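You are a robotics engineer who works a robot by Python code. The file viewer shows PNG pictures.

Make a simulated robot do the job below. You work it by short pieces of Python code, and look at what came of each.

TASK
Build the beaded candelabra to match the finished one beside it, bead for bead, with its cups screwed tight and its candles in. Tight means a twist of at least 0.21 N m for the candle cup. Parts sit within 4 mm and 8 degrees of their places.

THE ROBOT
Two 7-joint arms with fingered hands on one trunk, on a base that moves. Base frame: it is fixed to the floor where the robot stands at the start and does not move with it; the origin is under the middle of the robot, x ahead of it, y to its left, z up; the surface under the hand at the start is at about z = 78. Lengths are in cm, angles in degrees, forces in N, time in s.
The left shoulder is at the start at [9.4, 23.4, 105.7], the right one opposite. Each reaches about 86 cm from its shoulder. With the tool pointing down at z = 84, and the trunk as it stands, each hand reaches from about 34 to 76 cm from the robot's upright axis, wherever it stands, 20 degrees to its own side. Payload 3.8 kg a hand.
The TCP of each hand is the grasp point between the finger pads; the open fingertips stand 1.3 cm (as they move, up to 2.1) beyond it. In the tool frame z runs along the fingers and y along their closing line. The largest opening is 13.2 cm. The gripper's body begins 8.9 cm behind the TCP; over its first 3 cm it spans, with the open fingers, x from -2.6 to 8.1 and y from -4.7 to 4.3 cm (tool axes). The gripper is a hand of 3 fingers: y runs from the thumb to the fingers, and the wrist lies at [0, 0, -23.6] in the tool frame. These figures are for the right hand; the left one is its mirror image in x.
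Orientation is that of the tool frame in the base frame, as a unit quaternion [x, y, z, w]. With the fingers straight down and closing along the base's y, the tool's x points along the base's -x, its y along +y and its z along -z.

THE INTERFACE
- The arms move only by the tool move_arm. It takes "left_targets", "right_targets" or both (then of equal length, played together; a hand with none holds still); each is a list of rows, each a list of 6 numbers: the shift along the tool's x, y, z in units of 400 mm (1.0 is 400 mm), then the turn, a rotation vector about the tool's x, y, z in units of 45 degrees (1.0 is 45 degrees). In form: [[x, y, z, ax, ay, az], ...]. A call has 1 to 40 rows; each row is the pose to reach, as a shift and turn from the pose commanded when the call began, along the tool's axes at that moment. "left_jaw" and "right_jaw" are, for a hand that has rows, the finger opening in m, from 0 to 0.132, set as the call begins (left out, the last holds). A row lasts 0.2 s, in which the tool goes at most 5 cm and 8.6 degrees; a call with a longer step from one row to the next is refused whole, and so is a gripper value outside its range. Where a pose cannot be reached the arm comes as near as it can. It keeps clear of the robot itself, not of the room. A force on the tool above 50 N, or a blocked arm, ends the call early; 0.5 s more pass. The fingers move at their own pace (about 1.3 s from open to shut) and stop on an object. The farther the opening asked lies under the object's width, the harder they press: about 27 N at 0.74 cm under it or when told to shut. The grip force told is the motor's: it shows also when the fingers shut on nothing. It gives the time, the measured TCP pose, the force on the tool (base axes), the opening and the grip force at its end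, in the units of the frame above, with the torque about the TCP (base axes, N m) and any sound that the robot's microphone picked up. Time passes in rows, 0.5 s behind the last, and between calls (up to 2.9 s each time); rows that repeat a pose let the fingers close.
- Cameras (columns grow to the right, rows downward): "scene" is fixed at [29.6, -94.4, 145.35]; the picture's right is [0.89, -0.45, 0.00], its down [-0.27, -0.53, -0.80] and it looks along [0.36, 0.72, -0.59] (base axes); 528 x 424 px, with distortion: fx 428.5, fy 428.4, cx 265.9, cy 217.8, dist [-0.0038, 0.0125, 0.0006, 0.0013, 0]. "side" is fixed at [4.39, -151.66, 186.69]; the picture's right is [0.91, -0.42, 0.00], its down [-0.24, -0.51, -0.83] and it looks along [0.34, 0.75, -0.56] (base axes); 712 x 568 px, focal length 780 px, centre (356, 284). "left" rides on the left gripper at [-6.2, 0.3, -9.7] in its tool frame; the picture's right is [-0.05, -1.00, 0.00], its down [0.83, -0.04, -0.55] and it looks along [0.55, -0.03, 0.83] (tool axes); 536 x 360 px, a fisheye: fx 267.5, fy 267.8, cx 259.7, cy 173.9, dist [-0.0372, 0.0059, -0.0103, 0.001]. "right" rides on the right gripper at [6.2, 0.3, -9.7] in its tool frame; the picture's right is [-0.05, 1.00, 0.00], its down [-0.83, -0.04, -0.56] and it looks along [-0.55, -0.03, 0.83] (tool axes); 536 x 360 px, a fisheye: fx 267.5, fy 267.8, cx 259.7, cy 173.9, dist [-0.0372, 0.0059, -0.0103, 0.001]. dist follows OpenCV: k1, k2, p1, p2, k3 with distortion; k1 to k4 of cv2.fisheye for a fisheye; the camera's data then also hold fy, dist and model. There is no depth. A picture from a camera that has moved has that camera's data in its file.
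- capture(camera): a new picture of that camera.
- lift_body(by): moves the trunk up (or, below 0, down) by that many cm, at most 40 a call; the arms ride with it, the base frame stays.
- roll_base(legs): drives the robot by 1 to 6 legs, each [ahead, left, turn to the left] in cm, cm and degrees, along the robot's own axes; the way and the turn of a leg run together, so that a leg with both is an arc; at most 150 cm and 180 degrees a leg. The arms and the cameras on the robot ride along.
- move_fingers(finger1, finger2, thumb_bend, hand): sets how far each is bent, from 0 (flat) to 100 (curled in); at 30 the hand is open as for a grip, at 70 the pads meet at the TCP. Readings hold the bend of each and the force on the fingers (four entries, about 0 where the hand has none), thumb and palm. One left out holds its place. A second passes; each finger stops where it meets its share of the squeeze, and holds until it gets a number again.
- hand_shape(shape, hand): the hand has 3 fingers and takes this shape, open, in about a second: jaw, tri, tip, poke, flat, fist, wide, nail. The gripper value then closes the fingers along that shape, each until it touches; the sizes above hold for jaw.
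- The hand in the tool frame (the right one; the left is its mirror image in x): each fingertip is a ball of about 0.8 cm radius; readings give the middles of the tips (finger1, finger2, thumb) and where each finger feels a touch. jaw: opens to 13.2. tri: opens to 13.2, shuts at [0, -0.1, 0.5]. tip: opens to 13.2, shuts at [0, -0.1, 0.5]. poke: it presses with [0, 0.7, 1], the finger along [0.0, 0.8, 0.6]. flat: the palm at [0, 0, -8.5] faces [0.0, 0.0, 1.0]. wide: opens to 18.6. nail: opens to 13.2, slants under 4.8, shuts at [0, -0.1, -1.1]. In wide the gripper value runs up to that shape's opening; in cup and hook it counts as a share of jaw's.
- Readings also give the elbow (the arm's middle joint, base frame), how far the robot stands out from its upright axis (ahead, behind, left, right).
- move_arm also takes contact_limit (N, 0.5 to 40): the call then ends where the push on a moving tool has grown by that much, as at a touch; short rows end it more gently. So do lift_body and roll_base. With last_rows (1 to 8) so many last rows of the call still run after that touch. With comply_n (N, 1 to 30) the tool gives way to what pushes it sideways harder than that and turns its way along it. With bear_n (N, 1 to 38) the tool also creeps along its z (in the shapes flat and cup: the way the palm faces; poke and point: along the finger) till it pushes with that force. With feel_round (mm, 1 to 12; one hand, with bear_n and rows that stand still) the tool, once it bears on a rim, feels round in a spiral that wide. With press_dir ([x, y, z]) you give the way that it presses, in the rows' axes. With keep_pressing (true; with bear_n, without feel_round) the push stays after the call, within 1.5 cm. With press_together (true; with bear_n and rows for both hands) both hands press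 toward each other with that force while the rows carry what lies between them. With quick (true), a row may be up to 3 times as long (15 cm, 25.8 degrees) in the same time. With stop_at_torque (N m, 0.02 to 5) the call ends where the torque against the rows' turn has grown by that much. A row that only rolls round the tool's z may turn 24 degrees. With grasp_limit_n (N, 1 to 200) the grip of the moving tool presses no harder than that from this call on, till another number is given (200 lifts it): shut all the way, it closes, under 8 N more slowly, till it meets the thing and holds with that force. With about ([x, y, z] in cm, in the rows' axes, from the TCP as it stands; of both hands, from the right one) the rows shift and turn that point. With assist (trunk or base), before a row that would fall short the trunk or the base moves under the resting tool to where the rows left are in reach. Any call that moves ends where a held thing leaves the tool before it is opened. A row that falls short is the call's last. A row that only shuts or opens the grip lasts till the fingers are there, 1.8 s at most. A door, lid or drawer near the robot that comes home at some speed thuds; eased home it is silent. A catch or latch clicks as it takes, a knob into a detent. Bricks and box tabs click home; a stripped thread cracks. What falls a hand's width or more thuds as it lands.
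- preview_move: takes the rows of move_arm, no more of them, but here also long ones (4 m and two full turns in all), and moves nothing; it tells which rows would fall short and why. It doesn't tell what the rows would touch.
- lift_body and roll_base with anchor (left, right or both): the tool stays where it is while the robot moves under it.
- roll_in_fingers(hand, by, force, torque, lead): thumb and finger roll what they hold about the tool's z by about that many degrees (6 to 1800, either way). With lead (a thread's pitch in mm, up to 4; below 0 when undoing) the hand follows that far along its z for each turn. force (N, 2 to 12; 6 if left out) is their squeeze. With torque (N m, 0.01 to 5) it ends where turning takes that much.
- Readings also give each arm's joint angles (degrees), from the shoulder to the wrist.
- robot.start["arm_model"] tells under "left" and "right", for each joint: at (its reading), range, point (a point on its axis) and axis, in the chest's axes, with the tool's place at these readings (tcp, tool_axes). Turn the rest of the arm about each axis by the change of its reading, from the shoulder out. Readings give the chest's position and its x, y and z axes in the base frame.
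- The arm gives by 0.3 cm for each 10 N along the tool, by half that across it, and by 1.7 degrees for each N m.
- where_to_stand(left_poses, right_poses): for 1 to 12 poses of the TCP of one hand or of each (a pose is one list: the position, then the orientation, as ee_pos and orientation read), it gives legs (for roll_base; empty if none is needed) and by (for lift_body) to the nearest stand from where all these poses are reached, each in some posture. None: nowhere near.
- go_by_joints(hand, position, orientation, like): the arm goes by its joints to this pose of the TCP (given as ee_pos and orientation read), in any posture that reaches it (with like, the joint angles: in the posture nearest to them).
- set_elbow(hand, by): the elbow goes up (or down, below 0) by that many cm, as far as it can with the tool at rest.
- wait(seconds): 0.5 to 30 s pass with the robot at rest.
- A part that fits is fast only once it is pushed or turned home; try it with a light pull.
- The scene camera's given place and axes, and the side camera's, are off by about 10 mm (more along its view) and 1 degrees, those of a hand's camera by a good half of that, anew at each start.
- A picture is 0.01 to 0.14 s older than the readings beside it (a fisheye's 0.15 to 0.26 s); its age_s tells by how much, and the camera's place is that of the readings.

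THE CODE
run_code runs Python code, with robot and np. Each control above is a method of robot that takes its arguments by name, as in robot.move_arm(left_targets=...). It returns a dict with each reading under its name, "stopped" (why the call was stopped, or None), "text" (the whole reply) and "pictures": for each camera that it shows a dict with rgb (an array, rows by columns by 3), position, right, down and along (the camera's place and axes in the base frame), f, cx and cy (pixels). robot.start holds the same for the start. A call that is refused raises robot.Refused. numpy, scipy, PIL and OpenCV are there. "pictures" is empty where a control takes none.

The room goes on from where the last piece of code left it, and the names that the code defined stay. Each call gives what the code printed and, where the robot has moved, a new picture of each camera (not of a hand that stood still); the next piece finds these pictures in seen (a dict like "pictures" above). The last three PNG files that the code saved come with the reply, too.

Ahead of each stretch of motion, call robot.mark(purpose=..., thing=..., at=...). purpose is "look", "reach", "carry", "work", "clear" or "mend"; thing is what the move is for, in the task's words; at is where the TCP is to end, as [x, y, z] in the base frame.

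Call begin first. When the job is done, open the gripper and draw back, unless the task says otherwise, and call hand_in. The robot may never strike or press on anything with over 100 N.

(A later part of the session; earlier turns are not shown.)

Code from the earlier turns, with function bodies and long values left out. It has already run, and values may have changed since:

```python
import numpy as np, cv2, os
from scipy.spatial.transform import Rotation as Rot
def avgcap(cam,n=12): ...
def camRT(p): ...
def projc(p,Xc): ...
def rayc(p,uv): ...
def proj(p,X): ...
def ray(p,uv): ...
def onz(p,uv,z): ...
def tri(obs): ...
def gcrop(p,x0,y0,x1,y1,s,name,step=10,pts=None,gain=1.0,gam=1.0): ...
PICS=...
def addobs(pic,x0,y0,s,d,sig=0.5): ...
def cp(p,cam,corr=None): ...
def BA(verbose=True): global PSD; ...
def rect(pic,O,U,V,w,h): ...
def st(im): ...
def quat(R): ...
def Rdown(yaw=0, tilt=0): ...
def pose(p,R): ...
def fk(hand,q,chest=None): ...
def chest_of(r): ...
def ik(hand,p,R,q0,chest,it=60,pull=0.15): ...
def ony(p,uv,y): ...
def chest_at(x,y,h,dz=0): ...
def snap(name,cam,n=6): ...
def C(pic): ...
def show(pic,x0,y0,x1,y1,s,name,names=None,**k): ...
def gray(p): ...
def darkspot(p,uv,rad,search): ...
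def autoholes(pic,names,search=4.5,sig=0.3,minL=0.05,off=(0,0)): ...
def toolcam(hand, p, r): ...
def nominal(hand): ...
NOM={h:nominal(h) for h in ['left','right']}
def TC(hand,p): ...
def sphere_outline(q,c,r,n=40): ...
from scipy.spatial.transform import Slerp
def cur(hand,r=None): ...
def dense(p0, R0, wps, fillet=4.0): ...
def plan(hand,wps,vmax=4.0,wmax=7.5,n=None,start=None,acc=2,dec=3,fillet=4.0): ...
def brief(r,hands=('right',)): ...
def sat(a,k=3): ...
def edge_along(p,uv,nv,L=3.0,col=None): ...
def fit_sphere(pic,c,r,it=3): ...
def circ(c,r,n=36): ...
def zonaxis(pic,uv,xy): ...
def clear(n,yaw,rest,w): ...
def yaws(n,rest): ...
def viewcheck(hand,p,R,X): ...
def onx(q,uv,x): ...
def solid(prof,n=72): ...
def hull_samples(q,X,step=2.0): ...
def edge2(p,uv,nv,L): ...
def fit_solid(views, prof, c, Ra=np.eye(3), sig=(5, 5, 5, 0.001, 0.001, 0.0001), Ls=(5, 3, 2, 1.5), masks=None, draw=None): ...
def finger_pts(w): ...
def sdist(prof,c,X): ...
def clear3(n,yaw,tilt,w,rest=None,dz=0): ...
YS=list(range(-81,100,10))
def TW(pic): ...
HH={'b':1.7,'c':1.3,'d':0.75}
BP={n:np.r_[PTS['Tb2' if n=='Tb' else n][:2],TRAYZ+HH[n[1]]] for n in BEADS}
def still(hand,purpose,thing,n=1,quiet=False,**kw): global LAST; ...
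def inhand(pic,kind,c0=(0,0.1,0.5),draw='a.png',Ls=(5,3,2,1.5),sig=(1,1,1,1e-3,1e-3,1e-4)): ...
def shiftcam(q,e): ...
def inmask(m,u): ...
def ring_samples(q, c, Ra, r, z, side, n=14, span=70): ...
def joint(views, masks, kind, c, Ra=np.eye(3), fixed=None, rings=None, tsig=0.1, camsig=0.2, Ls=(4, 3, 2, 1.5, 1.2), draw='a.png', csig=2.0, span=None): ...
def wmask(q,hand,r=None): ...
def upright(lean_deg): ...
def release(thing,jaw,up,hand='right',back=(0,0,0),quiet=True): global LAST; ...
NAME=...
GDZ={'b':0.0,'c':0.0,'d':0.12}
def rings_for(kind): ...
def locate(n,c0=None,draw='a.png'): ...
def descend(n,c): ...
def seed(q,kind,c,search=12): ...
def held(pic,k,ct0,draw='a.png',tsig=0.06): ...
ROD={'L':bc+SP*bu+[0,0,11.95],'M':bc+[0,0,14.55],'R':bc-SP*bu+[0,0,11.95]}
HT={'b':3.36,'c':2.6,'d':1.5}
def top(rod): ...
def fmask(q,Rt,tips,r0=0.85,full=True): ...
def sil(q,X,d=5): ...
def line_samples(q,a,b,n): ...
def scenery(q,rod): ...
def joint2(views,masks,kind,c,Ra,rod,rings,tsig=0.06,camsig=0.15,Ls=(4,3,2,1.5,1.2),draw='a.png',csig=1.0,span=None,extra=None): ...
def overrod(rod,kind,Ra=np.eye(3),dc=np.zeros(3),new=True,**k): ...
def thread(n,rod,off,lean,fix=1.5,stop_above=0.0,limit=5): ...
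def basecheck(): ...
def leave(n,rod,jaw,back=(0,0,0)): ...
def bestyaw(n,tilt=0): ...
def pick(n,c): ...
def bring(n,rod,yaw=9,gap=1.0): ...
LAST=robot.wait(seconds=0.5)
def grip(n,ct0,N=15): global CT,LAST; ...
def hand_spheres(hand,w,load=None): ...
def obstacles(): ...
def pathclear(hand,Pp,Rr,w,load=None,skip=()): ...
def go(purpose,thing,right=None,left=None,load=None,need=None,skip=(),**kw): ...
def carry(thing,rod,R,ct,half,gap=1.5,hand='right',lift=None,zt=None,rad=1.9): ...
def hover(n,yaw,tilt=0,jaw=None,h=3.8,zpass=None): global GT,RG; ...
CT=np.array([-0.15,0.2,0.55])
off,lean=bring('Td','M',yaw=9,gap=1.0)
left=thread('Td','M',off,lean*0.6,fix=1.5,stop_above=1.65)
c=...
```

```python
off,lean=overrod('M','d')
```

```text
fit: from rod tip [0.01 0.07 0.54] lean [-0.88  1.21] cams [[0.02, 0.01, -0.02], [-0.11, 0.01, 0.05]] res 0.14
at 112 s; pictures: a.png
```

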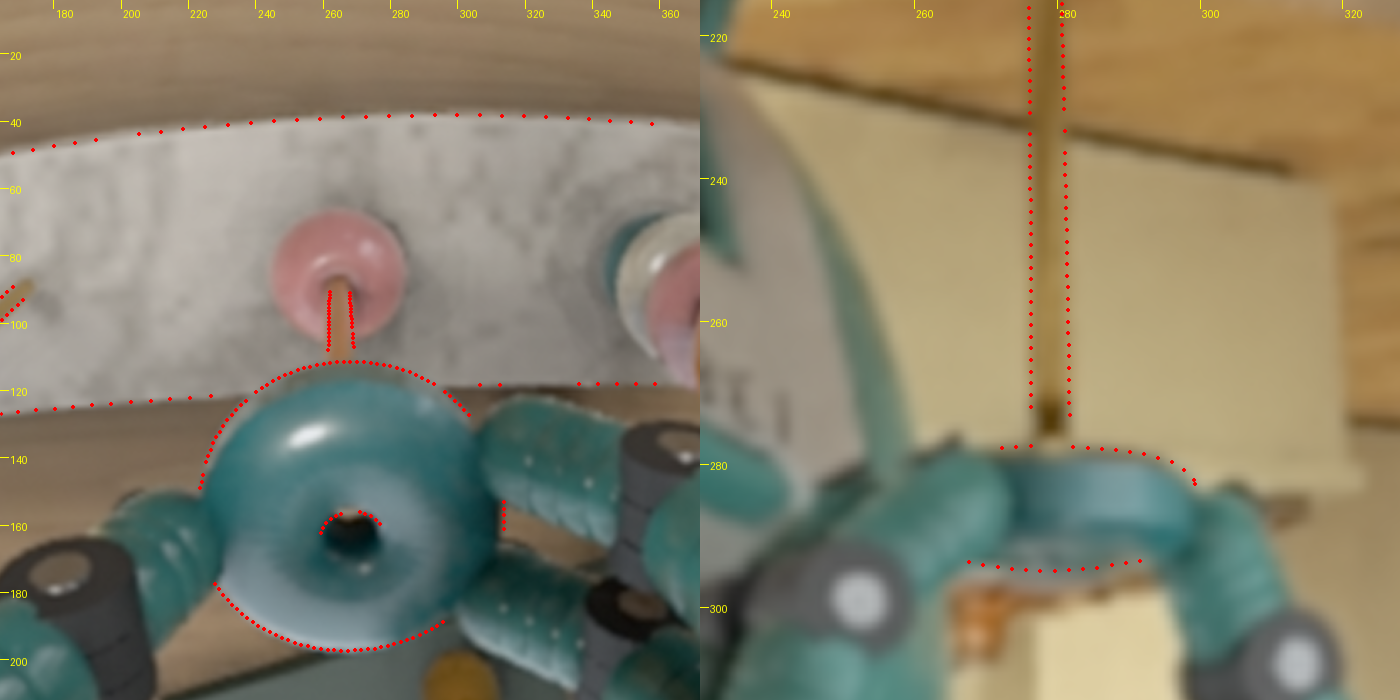

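```python
def rowsto(hand,poses):
    p0,R0=cur(hand)
    return [list(map(float,np.r_[R0.T@(p-p0)/40,Rot.from_matrix(R0.T@R).as_rotvec()/np.radians(45)])) for p,R in poses]
def thread(n,rod,off,lean,fix=1.5,stop_above=0.0,limit=8,hand='right',half=None,rest=None):
    global LAST
    p,R=cur(hand); k=n[1]; lean=np.array(lean,float); half=half or HH[k]
    R2=upright(lean)@R if np.linalg.norm(lean)>fix else R
    hole=off[:2]-(0 if R2 is not R else np.radians(lean)*half*0.5)
    gap=off[2]-half; base=p+R@CT-R2@CT+np.r_[-hole,0]
    dz=(ROD[rod][2]+off[2])-(rest or (top(rod)+HT[k]/2))-stop_above+0.12
    zs=[]; z=0
    n1=max(1,int(np.ceil(max(np.linalg.norm(hole)/0.3,np.degrees(Rot.from_matrix(R2@R.T).magnitude())/2,(gap-0.6)/0.35))))
    sl=Slerp([0,1],Rot.from_matrix([R,R2])); z1=max(0,gap-0.6); poses=[(p+(base-p)*(i+1)/n1-[0,0,z1*(i+1)/n1],sl((i+1)/n1).as_matrix()) for i in range(n1)]
    z=z1
    while z<dz-1e-6:
        z=min(dz,z+(0.25 if z<gap+0.45 else 0.5)); poses.append((base-[0,0,z],R2))
    rows=rowsto(hand,poses)
    if len(rows)>40: rows=rows[:20]+rows[21::2]+([rows[-1]] if len(rows)%2 else [])
    robot.mark(purpose='carry',thing=NAME[n],at=[round(float(v),2) for v in poses[-1][0]])
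    LAST=robot.move_arm(**{hand+'_targets':rows},contact_limit=limit); brief(LAST,[hand])
    left=cur(hand)[0][2]-poses[-1][0][2]; print('  still to go %.2f'%left)
    return left
def lookleft(name='b.png'):
    snap('hl','left',3); gcrop(C('hl'),150,110,380,330,3.5,name,gam=0.7)
left=thread('Td','M',off,lean*0.6,fix=1.5,stop_above=1.7)
if left<0.4:
    leave('Td','M',0.051); lookleft()
    c=hover('Gc',bestyaw('Gc'))
```

```text
t 117.1 stopped: None
right [52.53, -8.21, 87.84] yaw 9.3 z [-0.001, -0.008, -1.0] F [-0.9, -3.1, 1.0] T [-0.04, 0.02, 0.0] w 3.41 g 15.0 q [114.2, 34.2, -73.9, 107.6, 93.1, -90.2, -1.6]
["right joints allow a turn about the tool's z of: [170.0, -170.0]"]
  still to go 0.11
t 119.6 stopped: None
right [52.28, -8.17, 98.51] yaw 9.3 z [-0.002, -0.006, -1.0] F [-0.9, 0.2, 0.1] T [0.02, 0.02, -0.02] w 5.09 g 0.0 q [123.3, 36.1, -66.4, 103.9, 104.3, -98.0, -2.9]
["right joints allow a turn about the tool's z of: [200.0, -170.0]"]
  yaw 9 room 1.6
  room right {'rodM': (1.6, 1)}
t 122.1 stopped: None
right [65.48, -28.77, 84.63] yaw 8.9 z [-0.004, 0.002, -1.0] F [-0.2, 0.4, 0.4] T [-0.01, -0.04, 0.02] w 5.09 g 0.0 q [100.3, 60.7, -69.9, 99.2, 89.4, -88.3, -38.4]
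["right joints allow a turn about the tool's z of: [210.0, -130.0]"]
  right rows 11 err [ 0.08  0.03 -0.24]
  fit: centre [-0.04  0.27 -4.3 ] axis lean (deg, x y) [ 0. -0.] cam shifts [[-0.0, -0.0, 0.0]] res 0.63
  seen - expected [ 0.06  0.17 -0.24]
at 122 s; pictures: scene, right, side, b.png, a.png
```

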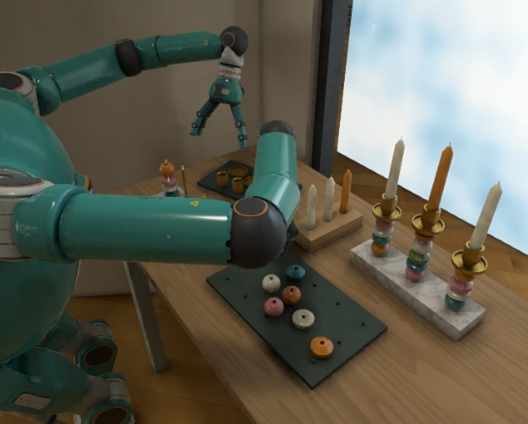

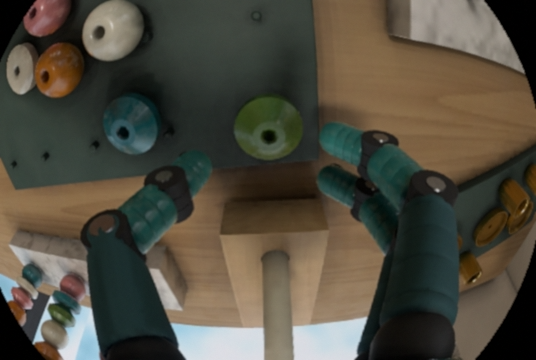

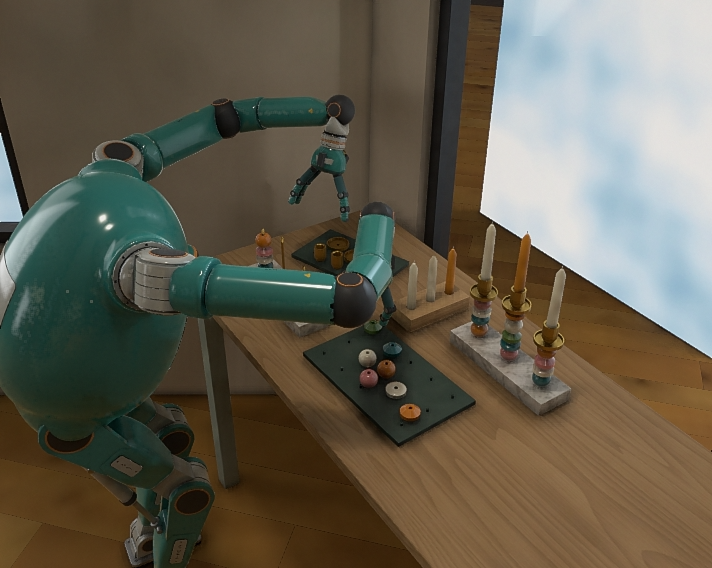

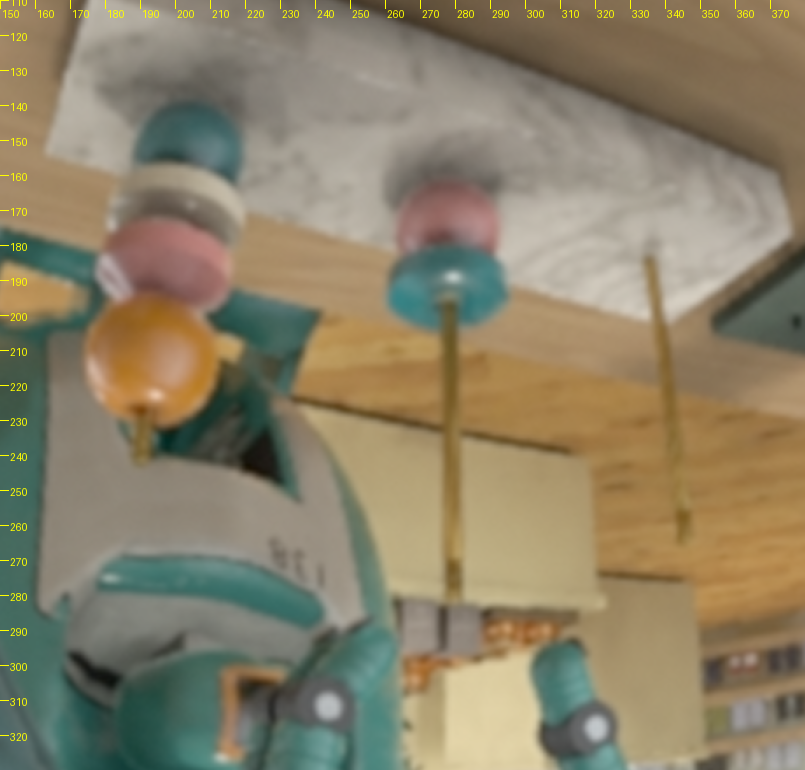

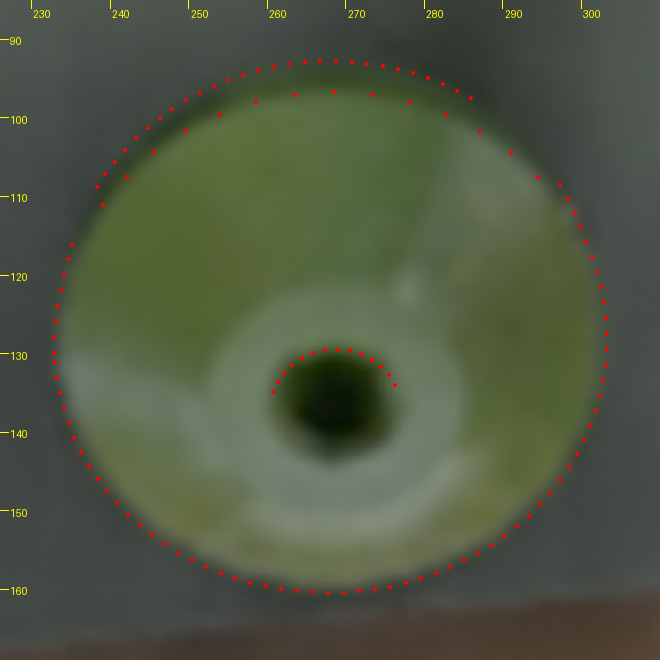

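```python
c[2]=-4.15; c[0]-=0.04
pick('Gc',c); os.replace('a.png','c.png')
off,lean=bring('Gc','M',yaw=9,gap=1.0)
```

```text
t 123.1 stopped: None
right [65.55, -28.56, 81.19] yaw 8.9 z [0.006, -0.006, -1.0] F [-0.3, 0.1, -0.6] T [-0.01, -0.03, -0.03] w 5.09 g 0.2 q [98.3, 59.3, -72.7, 98.7, 86.4, -84.5, -37.8]
["right joints allow a turn about the tool's z of: [210.0, -130.0]"]
  right rows 4 err [0.13 0.07 0.21]
  fit: centre [ 0.05  0.06 -0.95] axis lean (deg, x y) [-0. -0.] cam shifts [[-0.0, 0.0, 0.0]] res 0.12
  before closing, tool frame [-0.05  0.06  0.95]
Traceback (most recent call last):
  File "code63", line 3, in <module>
    pick('Gc',c); os.replace('a.png','c.png')
    ~~~~^^^^^^^^
  File "code46", line 5, in pick
    if np.any(np.abs(ct0-want)>[0.3,0.35,0.25]): raise RuntimeError('off centre')
                                                 ^^^^^^^^^^^^^^^^^^^^^^^^^^^^^^^^
RuntimeError: off centre
at 123 s; pictures: scene, right, side
```

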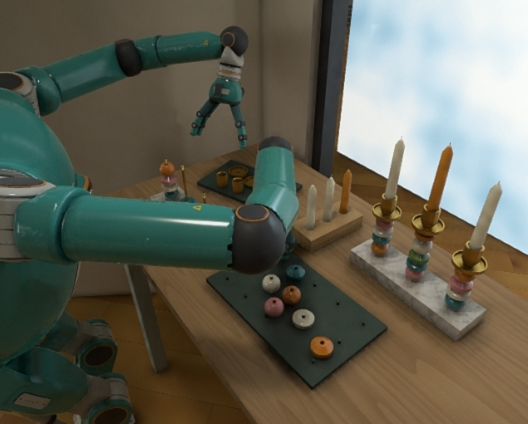

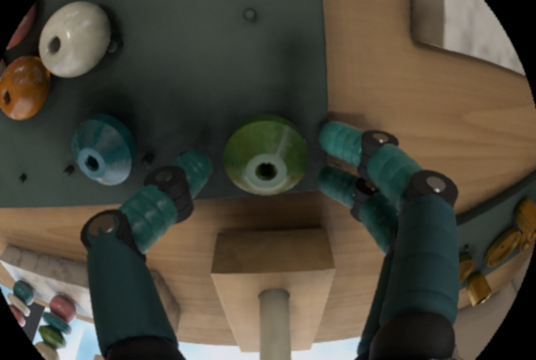

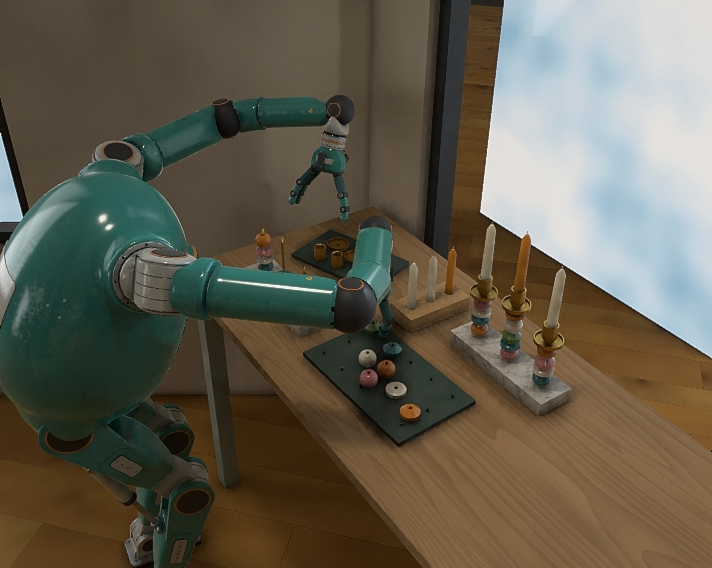

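```python
q,Rt=TW('pre'); m=fmask(q,Rt,LAST['right_fingertips'])
c1,_,_=joint([q],[m],'c',seed(q,'c',Rt@[0,0.1,0.7]),rings=[rings_for('c')],camsig=1e-4,csig=np.array([1,1,1]),tsig=1e-4,Ls=(3,2,1.5),draw='a.png')
p,_=cur('right'); print(p, PICS['pre'][1]['position']-Rt@NOM['right'][1], fk('right',LAST['right_joint angles'],chest_of(LAST))[0])
for n in ['Tc','Wb']:
    c2,_,_=joint([q],[m],n[1],BP[n]-p,rings=[rings_for(n[1])],camsig=1e-4,csig=np.array([1,1,1]),tsig=1e-4,Ls=(5,3,2,1.5),draw={'Tc':'b.png','Wb':'c.png'}[n]); print(n,'-> TCP at',BP[n]-c2)
print('Gc -> TCP at',BP['Gc']-c1)
```

```text
fit: centre [ 0.06  0.06 -0.96] axis lean (deg, x y) [-0. -0.] cam shifts [[-0.0, 0.0, 0.0]] res 0.13
[ 65.55 -28.56  81.19] [ 65.44 -28.75  81.05] [ 65.62 -28.54  81.16]
  fit: centre [ 0.4  -8.85 -0.94] axis lean (deg, x y) [-0.  0.] cam shifts [[-0.0, -0.0, 0.0]] res 0.20
Tc -> TCP at [ 65.3  -28.59  81.51]
  fit: centre [-5.92 -9.49 -0.48] axis lean (deg, x y) [-0.  0.] cam shifts [[-0.0, -0.0, 0.0]] res 0.10
Wb -> TCP at [ 65.38 -28.71  81.45]
Gc -> TCP at [ 65.32 -28.73  81.53]
at 123 s; pictures: a.png, b.png, c.png
```

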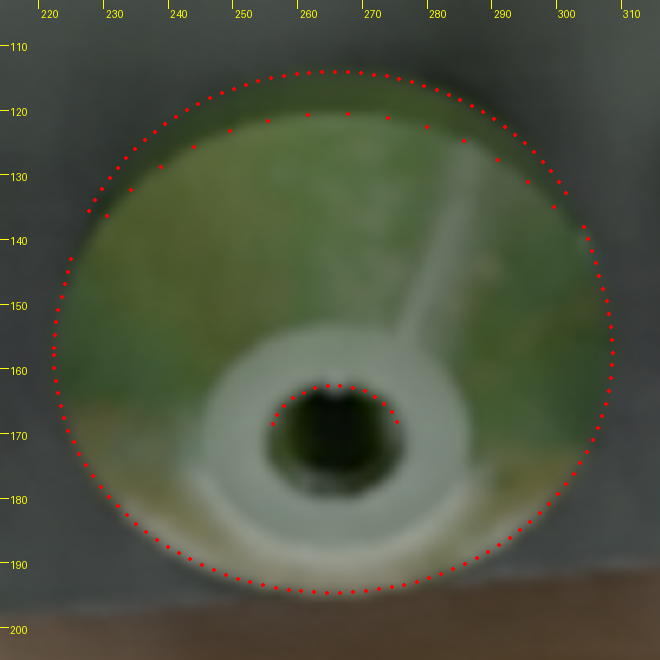

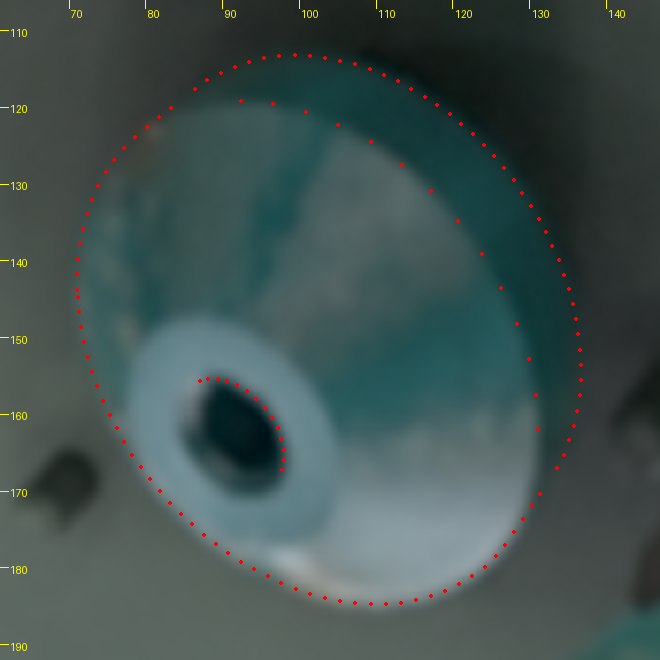

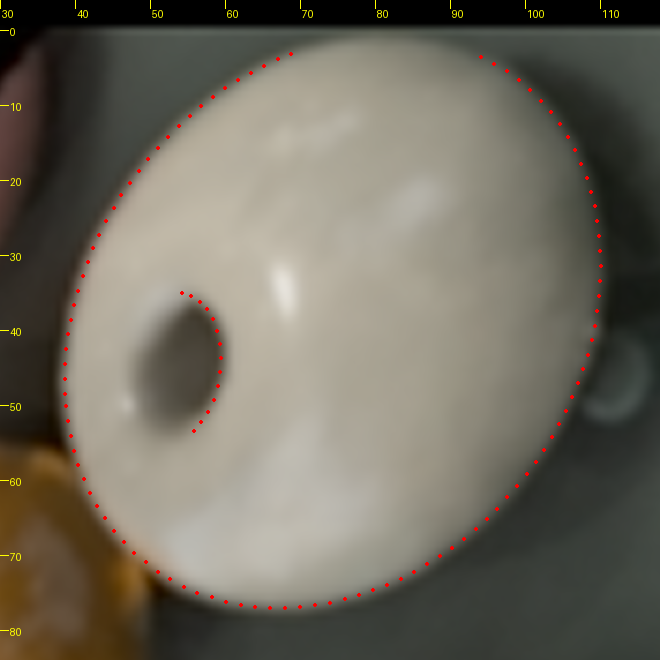

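```python
def locate(n,c0=None,draw='a.png'):
    snap('hov','right'); q,Rt=TW('hov'); p,_=cur('right'); k=n[1]; e=BP[n]-p
    m=fmask(q,Rt,LAST['right_fingertips'])
    c,_,_=joint([q],[m],k,seed(q,k,e if c0 is None else c0,10),rings=[rings_for(k)],tsig=1e-4,camsig=1e-4,csig=np.array([1,1,0.25]),Ls=(5,4,3,2,1.5),draw=draw)
    print('  seen - expected',c-e); return c
p,R=cur('right')
go('reach',NAME['Gc'],right=[(p+[0.04,-0.03,-0.42],None)],vmax=0.5,acc=0,dec=0)
grip('Gc',np.array([0,0.1,0.52])); os.replace('a.png','c.png')
assert 2.6<LAST['right_width']<4 and LAST['right_gripper_force']>8
off,lean=bring('Gc','M',yaw=9,gap=1.0)
```

```text
t 123.6 stopped: None
right [65.55, -28.55, 80.78] yaw 9.1 z [0.006, -0.002, -1.0] F [-0.2, -0.3, 2.5] T [0.06, 0.05, 0.04] w 5.09 g 0.0 q [97.9, 59.1, -72.8, 98.4, 86.1, -84.1, -38.1]
["right joints allow a turn about the tool's z of: [210.0, -130.0]"]
  right rows 1 err [-0.04  0.04  0.01]
t 125.1 stopped: None
right [65.54, -28.38, 80.9] yaw 9.1 z [0.008, 0.003, -1.0] F [0.0, 2.5, 4.0] T [0.1, 0.07, -0.03] w 3.24 g 6.9 q [97.9, 59.1, -72.7, 98.4, 86.2, -84.0, -38.1]
["right joints allow a turn about the tool's z of: [210.0, -130.0]"]
  tips [[1.2, 2.36, 0.65], [-1.19, 2.22, 0.48], [0.03, -2.88, 0.42]] ff [5.0, 0.3, 0.0, 0.0, 0.8, 0.0]
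  waited [9.4, 8.0, 0.0, 0.0, 12.8, 0.1]
  fit: centre [-0.14 -0.11 -0.26] axis lean (deg, x y) [-0.86  0.24] cam shifts [[0.0, 0.0, -0.0]] res 0.12
  held, tool frame [ 0.15 -0.08  0.26]
  room right {'rodM': (1.0, 12)}
t 128.7 stopped: None
right [52.11, -8.06, 98.27] yaw 8.9 z [0.002, -0.004, -1.0] F [-0.1, 0.5, -0.5] T [0.04, -0.03, 0.01] w 3.18 g 10.7 q [123.4, 36.0, -66.9, 104.8, 104.2, -97.1, -1.7]
["right joints allow a turn about the tool's z of: [180.0, -170.0]"]
  right rows 13 err [-0.21 -0.1  -0.27]
  fit: from rod tip [-0.43  0.    2.25] lean [-0.25  0.27] cams [[-0.28, 0.06, 0.14], [-0.09, 0.02, 0.04]] res 0.14
at 129 s; pictures: scene, right, side, c.png, a.png
```

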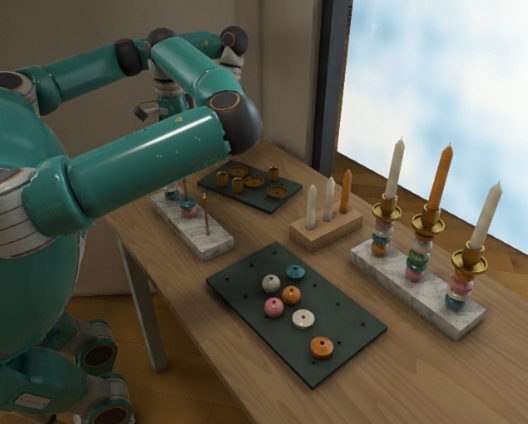

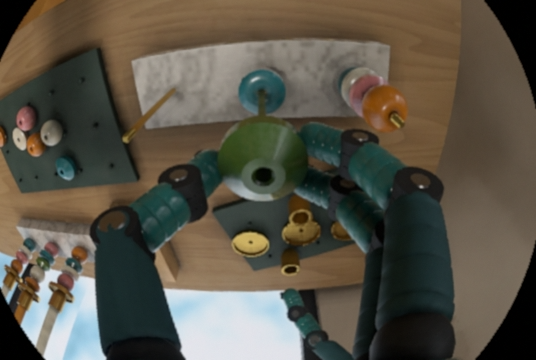

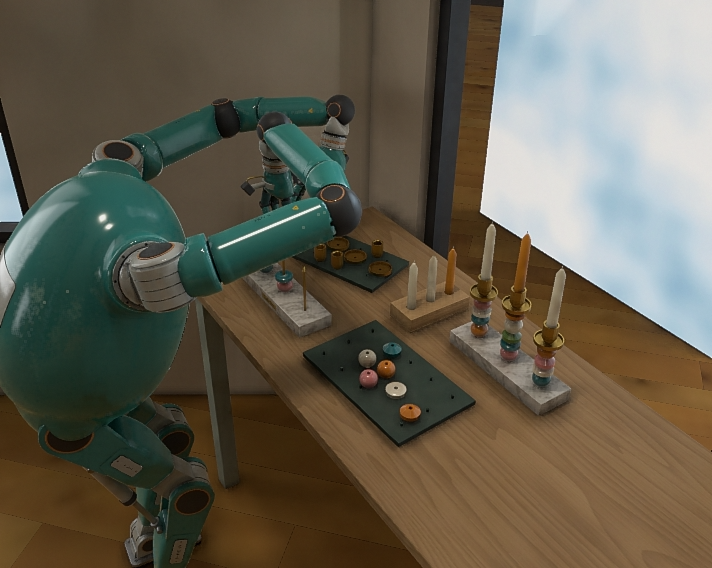

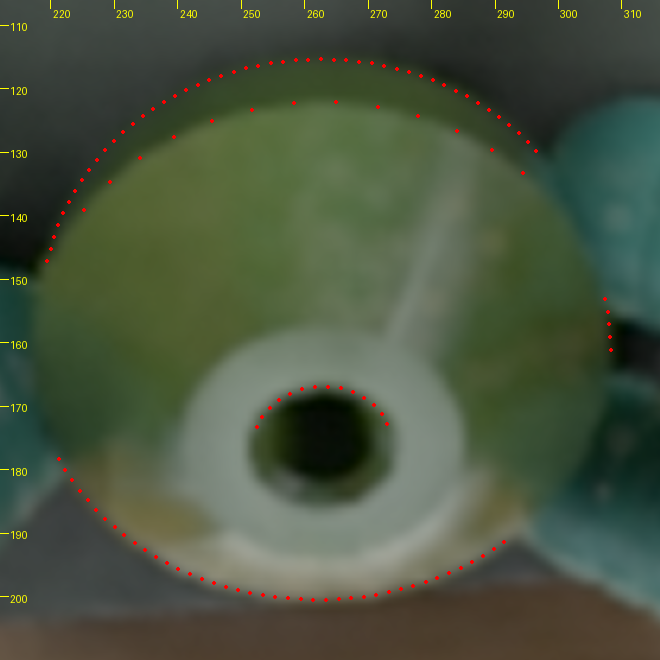

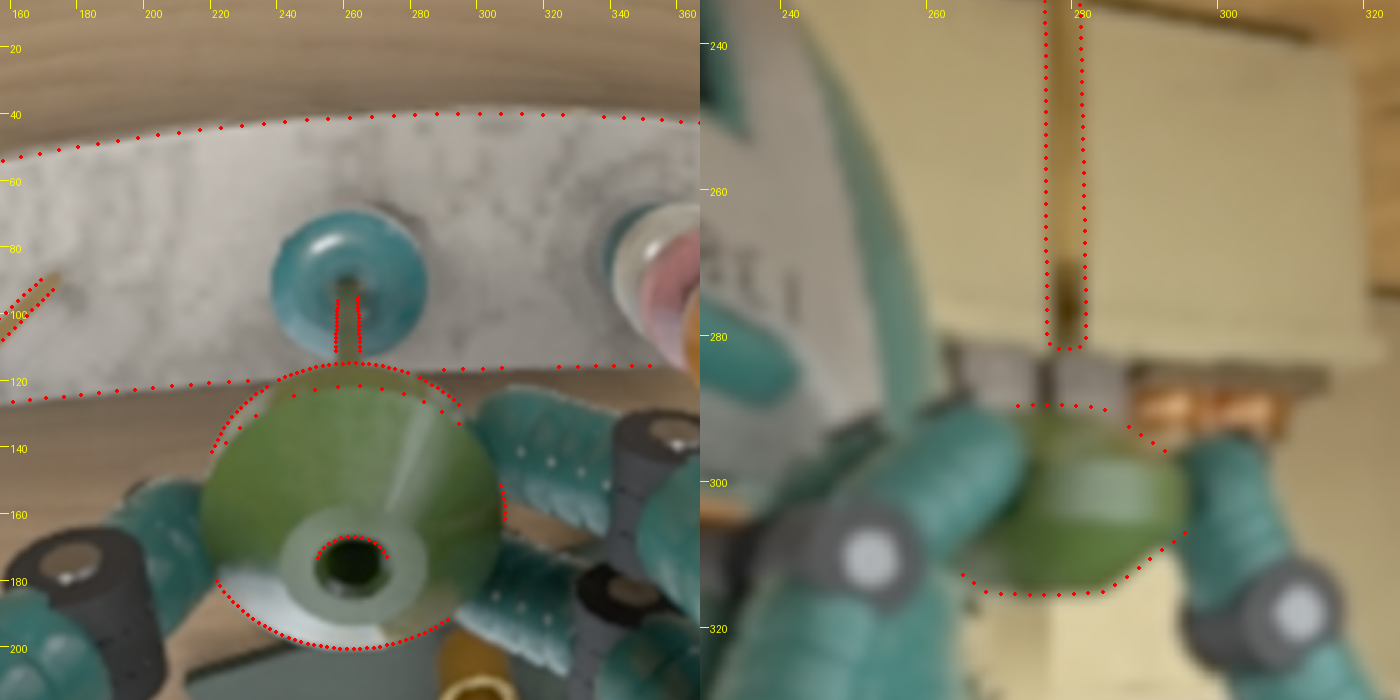

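```python
def locate(n,c0=None,draw='a.png'):
    snap('hov','right'); q,Rt=TW('hov'); p,_=cur('right'); k=n[1]; e=BP[n]-p
    m=fmask(q,Rt,LAST['right_fingertips'])
    c,_,_=joint([q],[m],k,seed(q,k,e if c0 is None else c0,10),rings=[rings_for(k)],tsig=1e-4,camsig=1e-4,csig=np.array([1,1,0.06]),Ls=(5,4,3,2,1.5),draw=draw)
    print('  seen - expected',c-e); return c
left=thread('Gc','M',off+[0.04,0,0],lean,stop_above=0.2)
if left<0.4:
    leave('Gc','M',0.048); lookleft()
    print([clear3('Wb',y,0,4.8) for y in YS])
    c=hover('Wb',bestyaw('Wb'))
```

```text
t 134.1 stopped: None
right [52.49, -7.97, 87.77] yaw 8.9 z [0.002, -0.004, -1.0] F [-0.3, 0.1, 0.2] T [0.0, 0.0, -0.02] w 3.2 g 10.7 q [115.1, 34.3, -74.7, 107.6, 93.3, -89.3, -1.1]
["right joints allow a turn about the tool's z of: [170.0, -170.0]"]
  still to go 0.06
t 136.6 stopped: None
right [52.48, -7.69, 98.54] yaw 8.9 z [0.002, -0.002, -1.0] F [-0.6, -1.2, -0.6] T [0.0, 0.01, -0.05] w 4.76 g 0.2 q [123.6, 35.6, -66.9, 103.2, 104.1, -97.4, -2.8]
["right joints allow a turn about the tool's z of: [200.0, -170.0]"]
[0.3, 0.0, -0.0, 0.1, 0.2, -0.1, -0.2, -0.0, -0.2, -0.8, -1.1, -1.1, -0.8, -0.2, 0.4, 0.7, 0.3, 0.0, -0.0]
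  yaw 64 room 0.7
  room right {'rodM': (1.7, 1)}
t 139.4 stopped: None
right [59.44, -38.48, 85.26] yaw 64.1 z [-0.001, -0.003, -1.0] F [-0.8, 0.1, -0.8] T [0.01, 0.02, 0.03] w 4.76 g 0.0 q [91.2, 80.4, -63.2, 115.1, 91.7, -86.8, -97.7]
["right joints allow a turn about the tool's z of: [270.0, -70.0]"]
  right rows 12 err [-0.14 -0.22 -0.01]
  fit: centre [-0.01  0.53 -4.19] axis lean (deg, x y) [0. 0.] cam shifts [[0.0, 0.0, -0.0]] res 0.19
  seen - expected [-0.03  0.24  0.1 ]
at 139 s; pictures: scene, right, side, b.png, a.png
```

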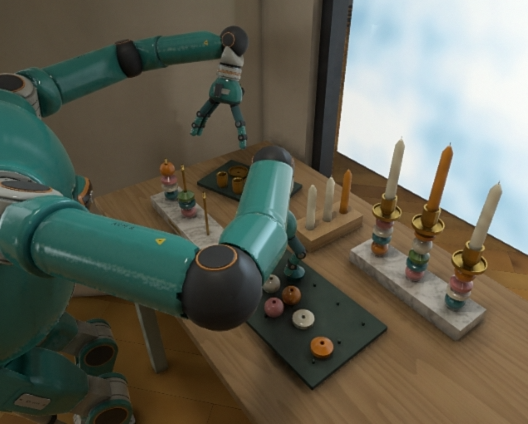

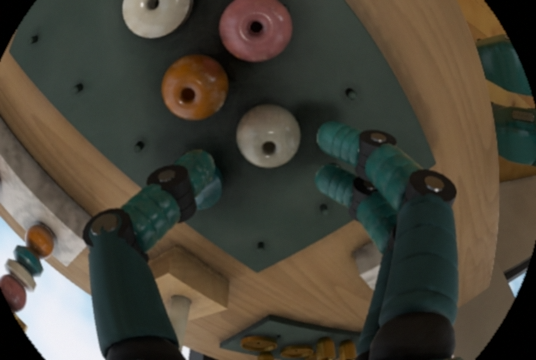

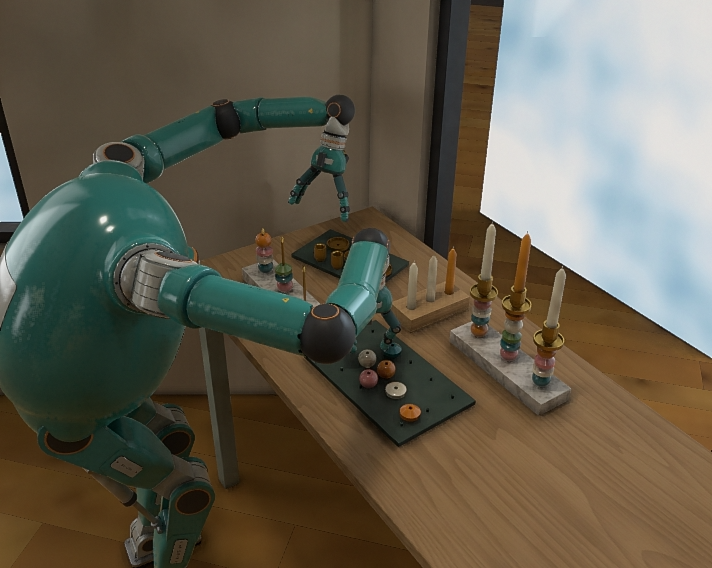

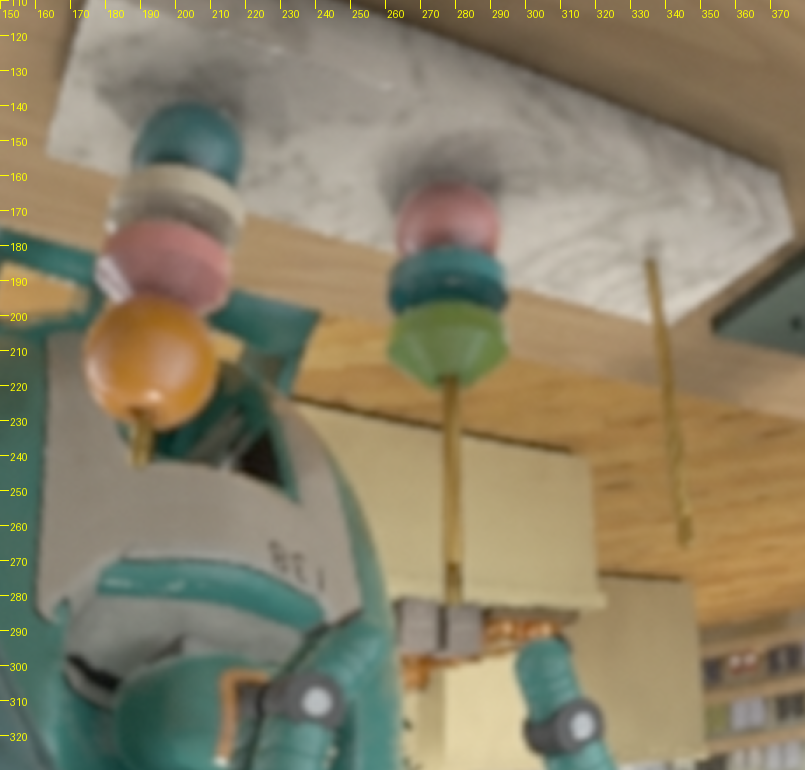

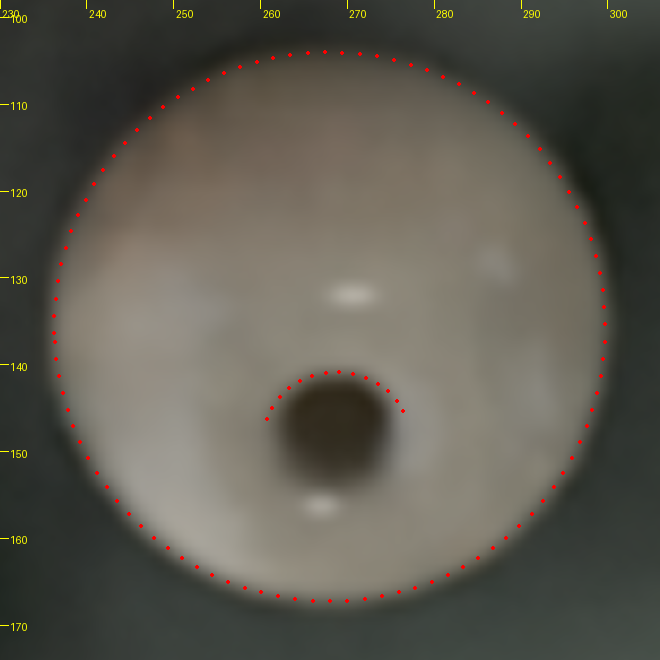

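```python
def pick(n,c):
    ct0=descend(n,c); want=np.array([0,0.13,0.5+GDZ[n[1]]])
    if np.any(np.abs(ct0-want)>[0.35,0.4,0.35]): raise RuntimeError('off centre')
    grip(n,ct0)
    if not(2.6<LAST['right_width']<4.0 and LAST['right_gripper_force']>8): raise RuntimeError('grip')
    os.replace('a.png','c.png')
pick('Wb',c)
off,lean=bring('Wb','M',yaw=9,gap=1.0)
```

```text
t 140.6 stopped: None
right [59.8, -38.04, 81.31] yaw 64.0 z [-0.001, -0.003, -1.0] F [-0.3, -0.2, -0.7] T [0.02, -0.01, 0.02] w 4.76 g 0.0 q [87.8, 77.7, -64.9, 113.9, 87.3, -83.6, -97.2]
["right joints allow a turn about the tool's z of: [270.0, -70.0]"]
  right rows 4 err [ 0.25 -0.03 -0.26]
  fit: centre [-0.32  0.01 -0.44] axis lean (deg, x y) [0. 0.] cam shifts [[0.0, 0.0, -0.0]] res 0.11
  before closing, tool frame [0.13 0.3  0.44]
t 142.2 stopped: None
right [59.79, -38.07, 81.3] yaw 64.0 z [-0.001, -0.003, -1.0] F [0.5, -0.3, -0.3] T [0.01, 0.03, 0.01] w 2.87 g 10.2 q [87.8, 77.8, -64.9, 114.0, 87.2, -83.5, -97.2]
["right joints allow a turn about the tool's z of: [270.0, -70.0]"]
  tips [[1.19, 2.35, 0.46], [-1.22, 2.31, 0.45], [-0.06, -2.26, 0.39]] ff [6.0, 4.7, 0.0, 0.0, 10.0, 0.0]
  fit: centre [-0.26 -0.05 -0.25] axis lean (deg, x y) [-0.55 -0.09] cam shifts [[0.0, 0.0, -0.0]] res 0.20
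  held, tool frame [0.16 0.21 0.25]
  room right {'rodM': (1.0, 13)}
t 145.4 stopped: None
right [52.17, -8.38, 99.28] yaw 8.7 z [-0.002, 0.004, -1.0] F [0.4, 0.5, -1.2] T [-0.02, -0.01, -0.02] w 2.88 g 10.4 q [125.0, 37.5, -66.8, 104.4, 106.1, -97.0, -2.6]
["right joints allow a turn about the tool's z of: [200.0, -170.0]"]
  right rows 14 err [-0.21 -0.13  0.35]
  fit: from rod tip [-0.26 -0.16  3.36] lean [-0.48  0.19] cams [[-0.1, -0.09, 0.21], [-0.11, 0.05, 0.01]] res 0.13
at 145 s; pictures: scene, right, side, c.png, a.png
```

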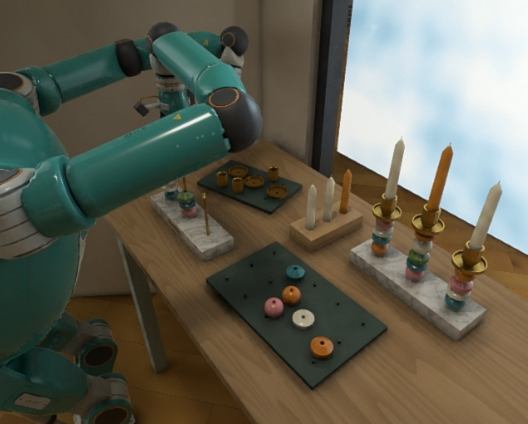

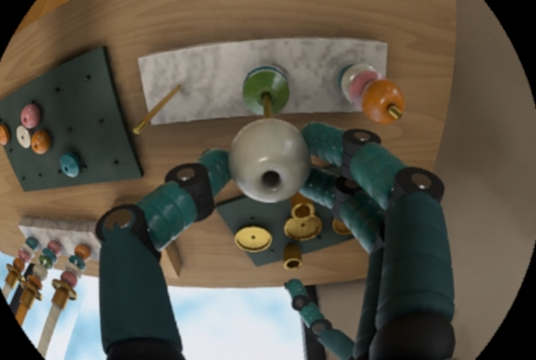

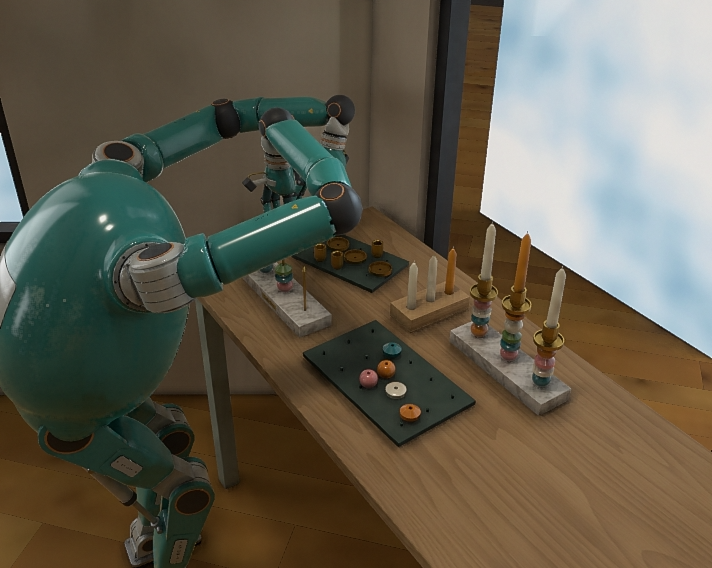

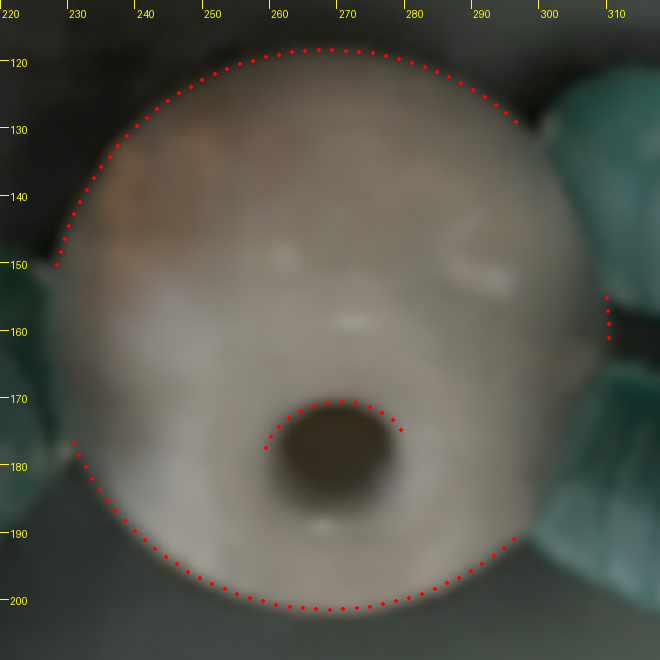

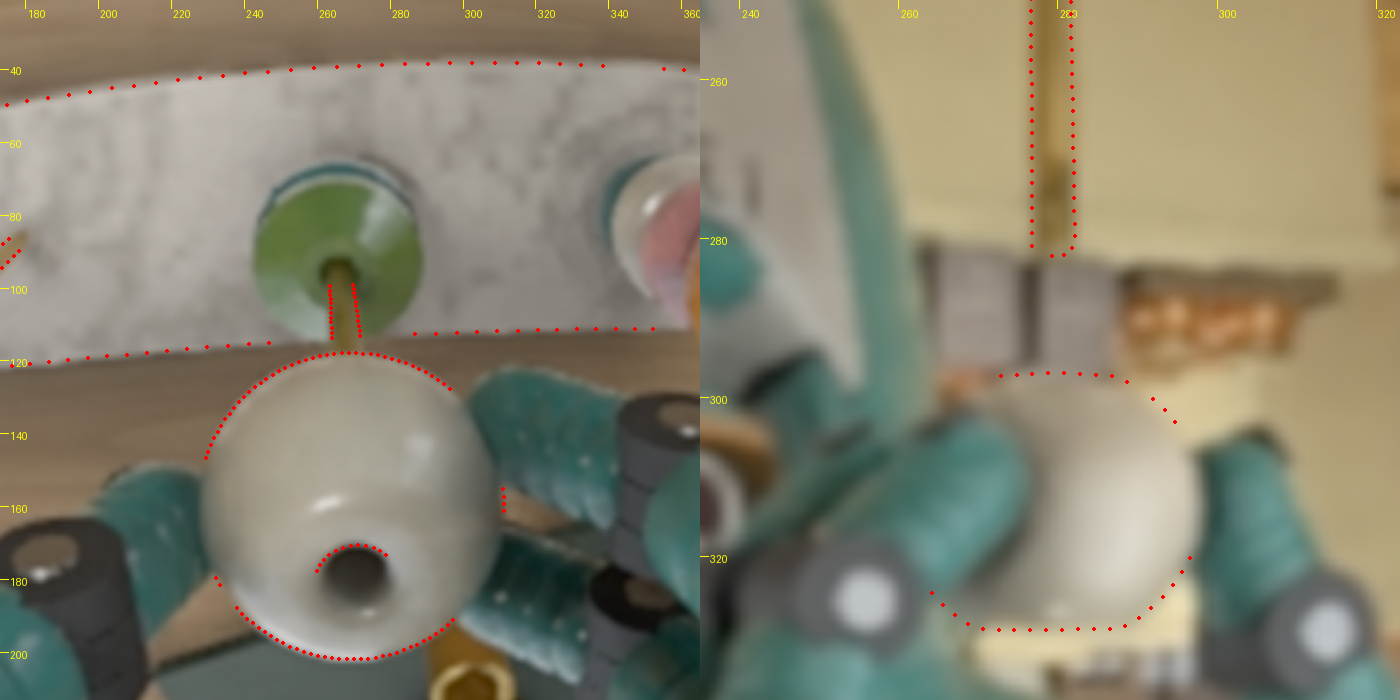

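```python
left=thread('Wb','M',off+[0.04,0,0],lean)
if left<0.4:
    leave('Wb','M',0.051); lookleft()
    c=hover('Oc',bestyaw('Oc'))
```

```text
t 150.2 stopped: None
right [52.65, -8.07, 90.43] yaw 8.9 z [-0.004, 0.006, -1.0] F [1.1, -1.3, 0.4] T [0.05, -0.02, -0.02] w 2.75 g 10.6 q [117.9, 35.9, -73.4, 107.5, 97.0, -89.9, -1.7]
["right joints allow a turn about the tool's z of: [210.0, -170.0]"]
  still to go 0.04
t 152.5 stopped: None
right [52.45, -8.11, 98.45] yaw 8.9 z [-0.002, 0.006, -1.0] F [-0.6, -0.4, 0.4] T [-0.04, -0.01, 0.01] w 5.06 g 0.0 q [126.0, 37.5, -69.1, 104.1, 106.3, -94.9, -3.3]
["right joints allow a turn about the tool's z of: [200.0, -170.0]"]
  yaw -6 room 1.1
  room right {'rodM': (1.6, 1)}
t 156.2 stopped: None
right [60.12, -56.03, 84.87] yaw -6.0 z [-0.002, -0.004, -1.0] F [0.2, 0.3, 0.3] T [-0.01, 0.0, -0.02] w 5.07 g 0.0 q [86.8, 97.4, -69.8, 100.7, 98.4, -77.7, -59.6]
["right joints allow a turn about the tool's z of: [230.0, -110.0]"]
  right rows 16 err [-0.11  0.05  0.  ]
  fit: centre [ 0.13  0.25 -4.37] axis lean (deg, x y) [ 0. -0.] cam shifts [[0.0, 0.0, 0.0]] res 0.10
  seen - expected [ 0.01  0.17 -0.07]
at 156 s; pictures: scene, right, side, b.png, a.png
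```

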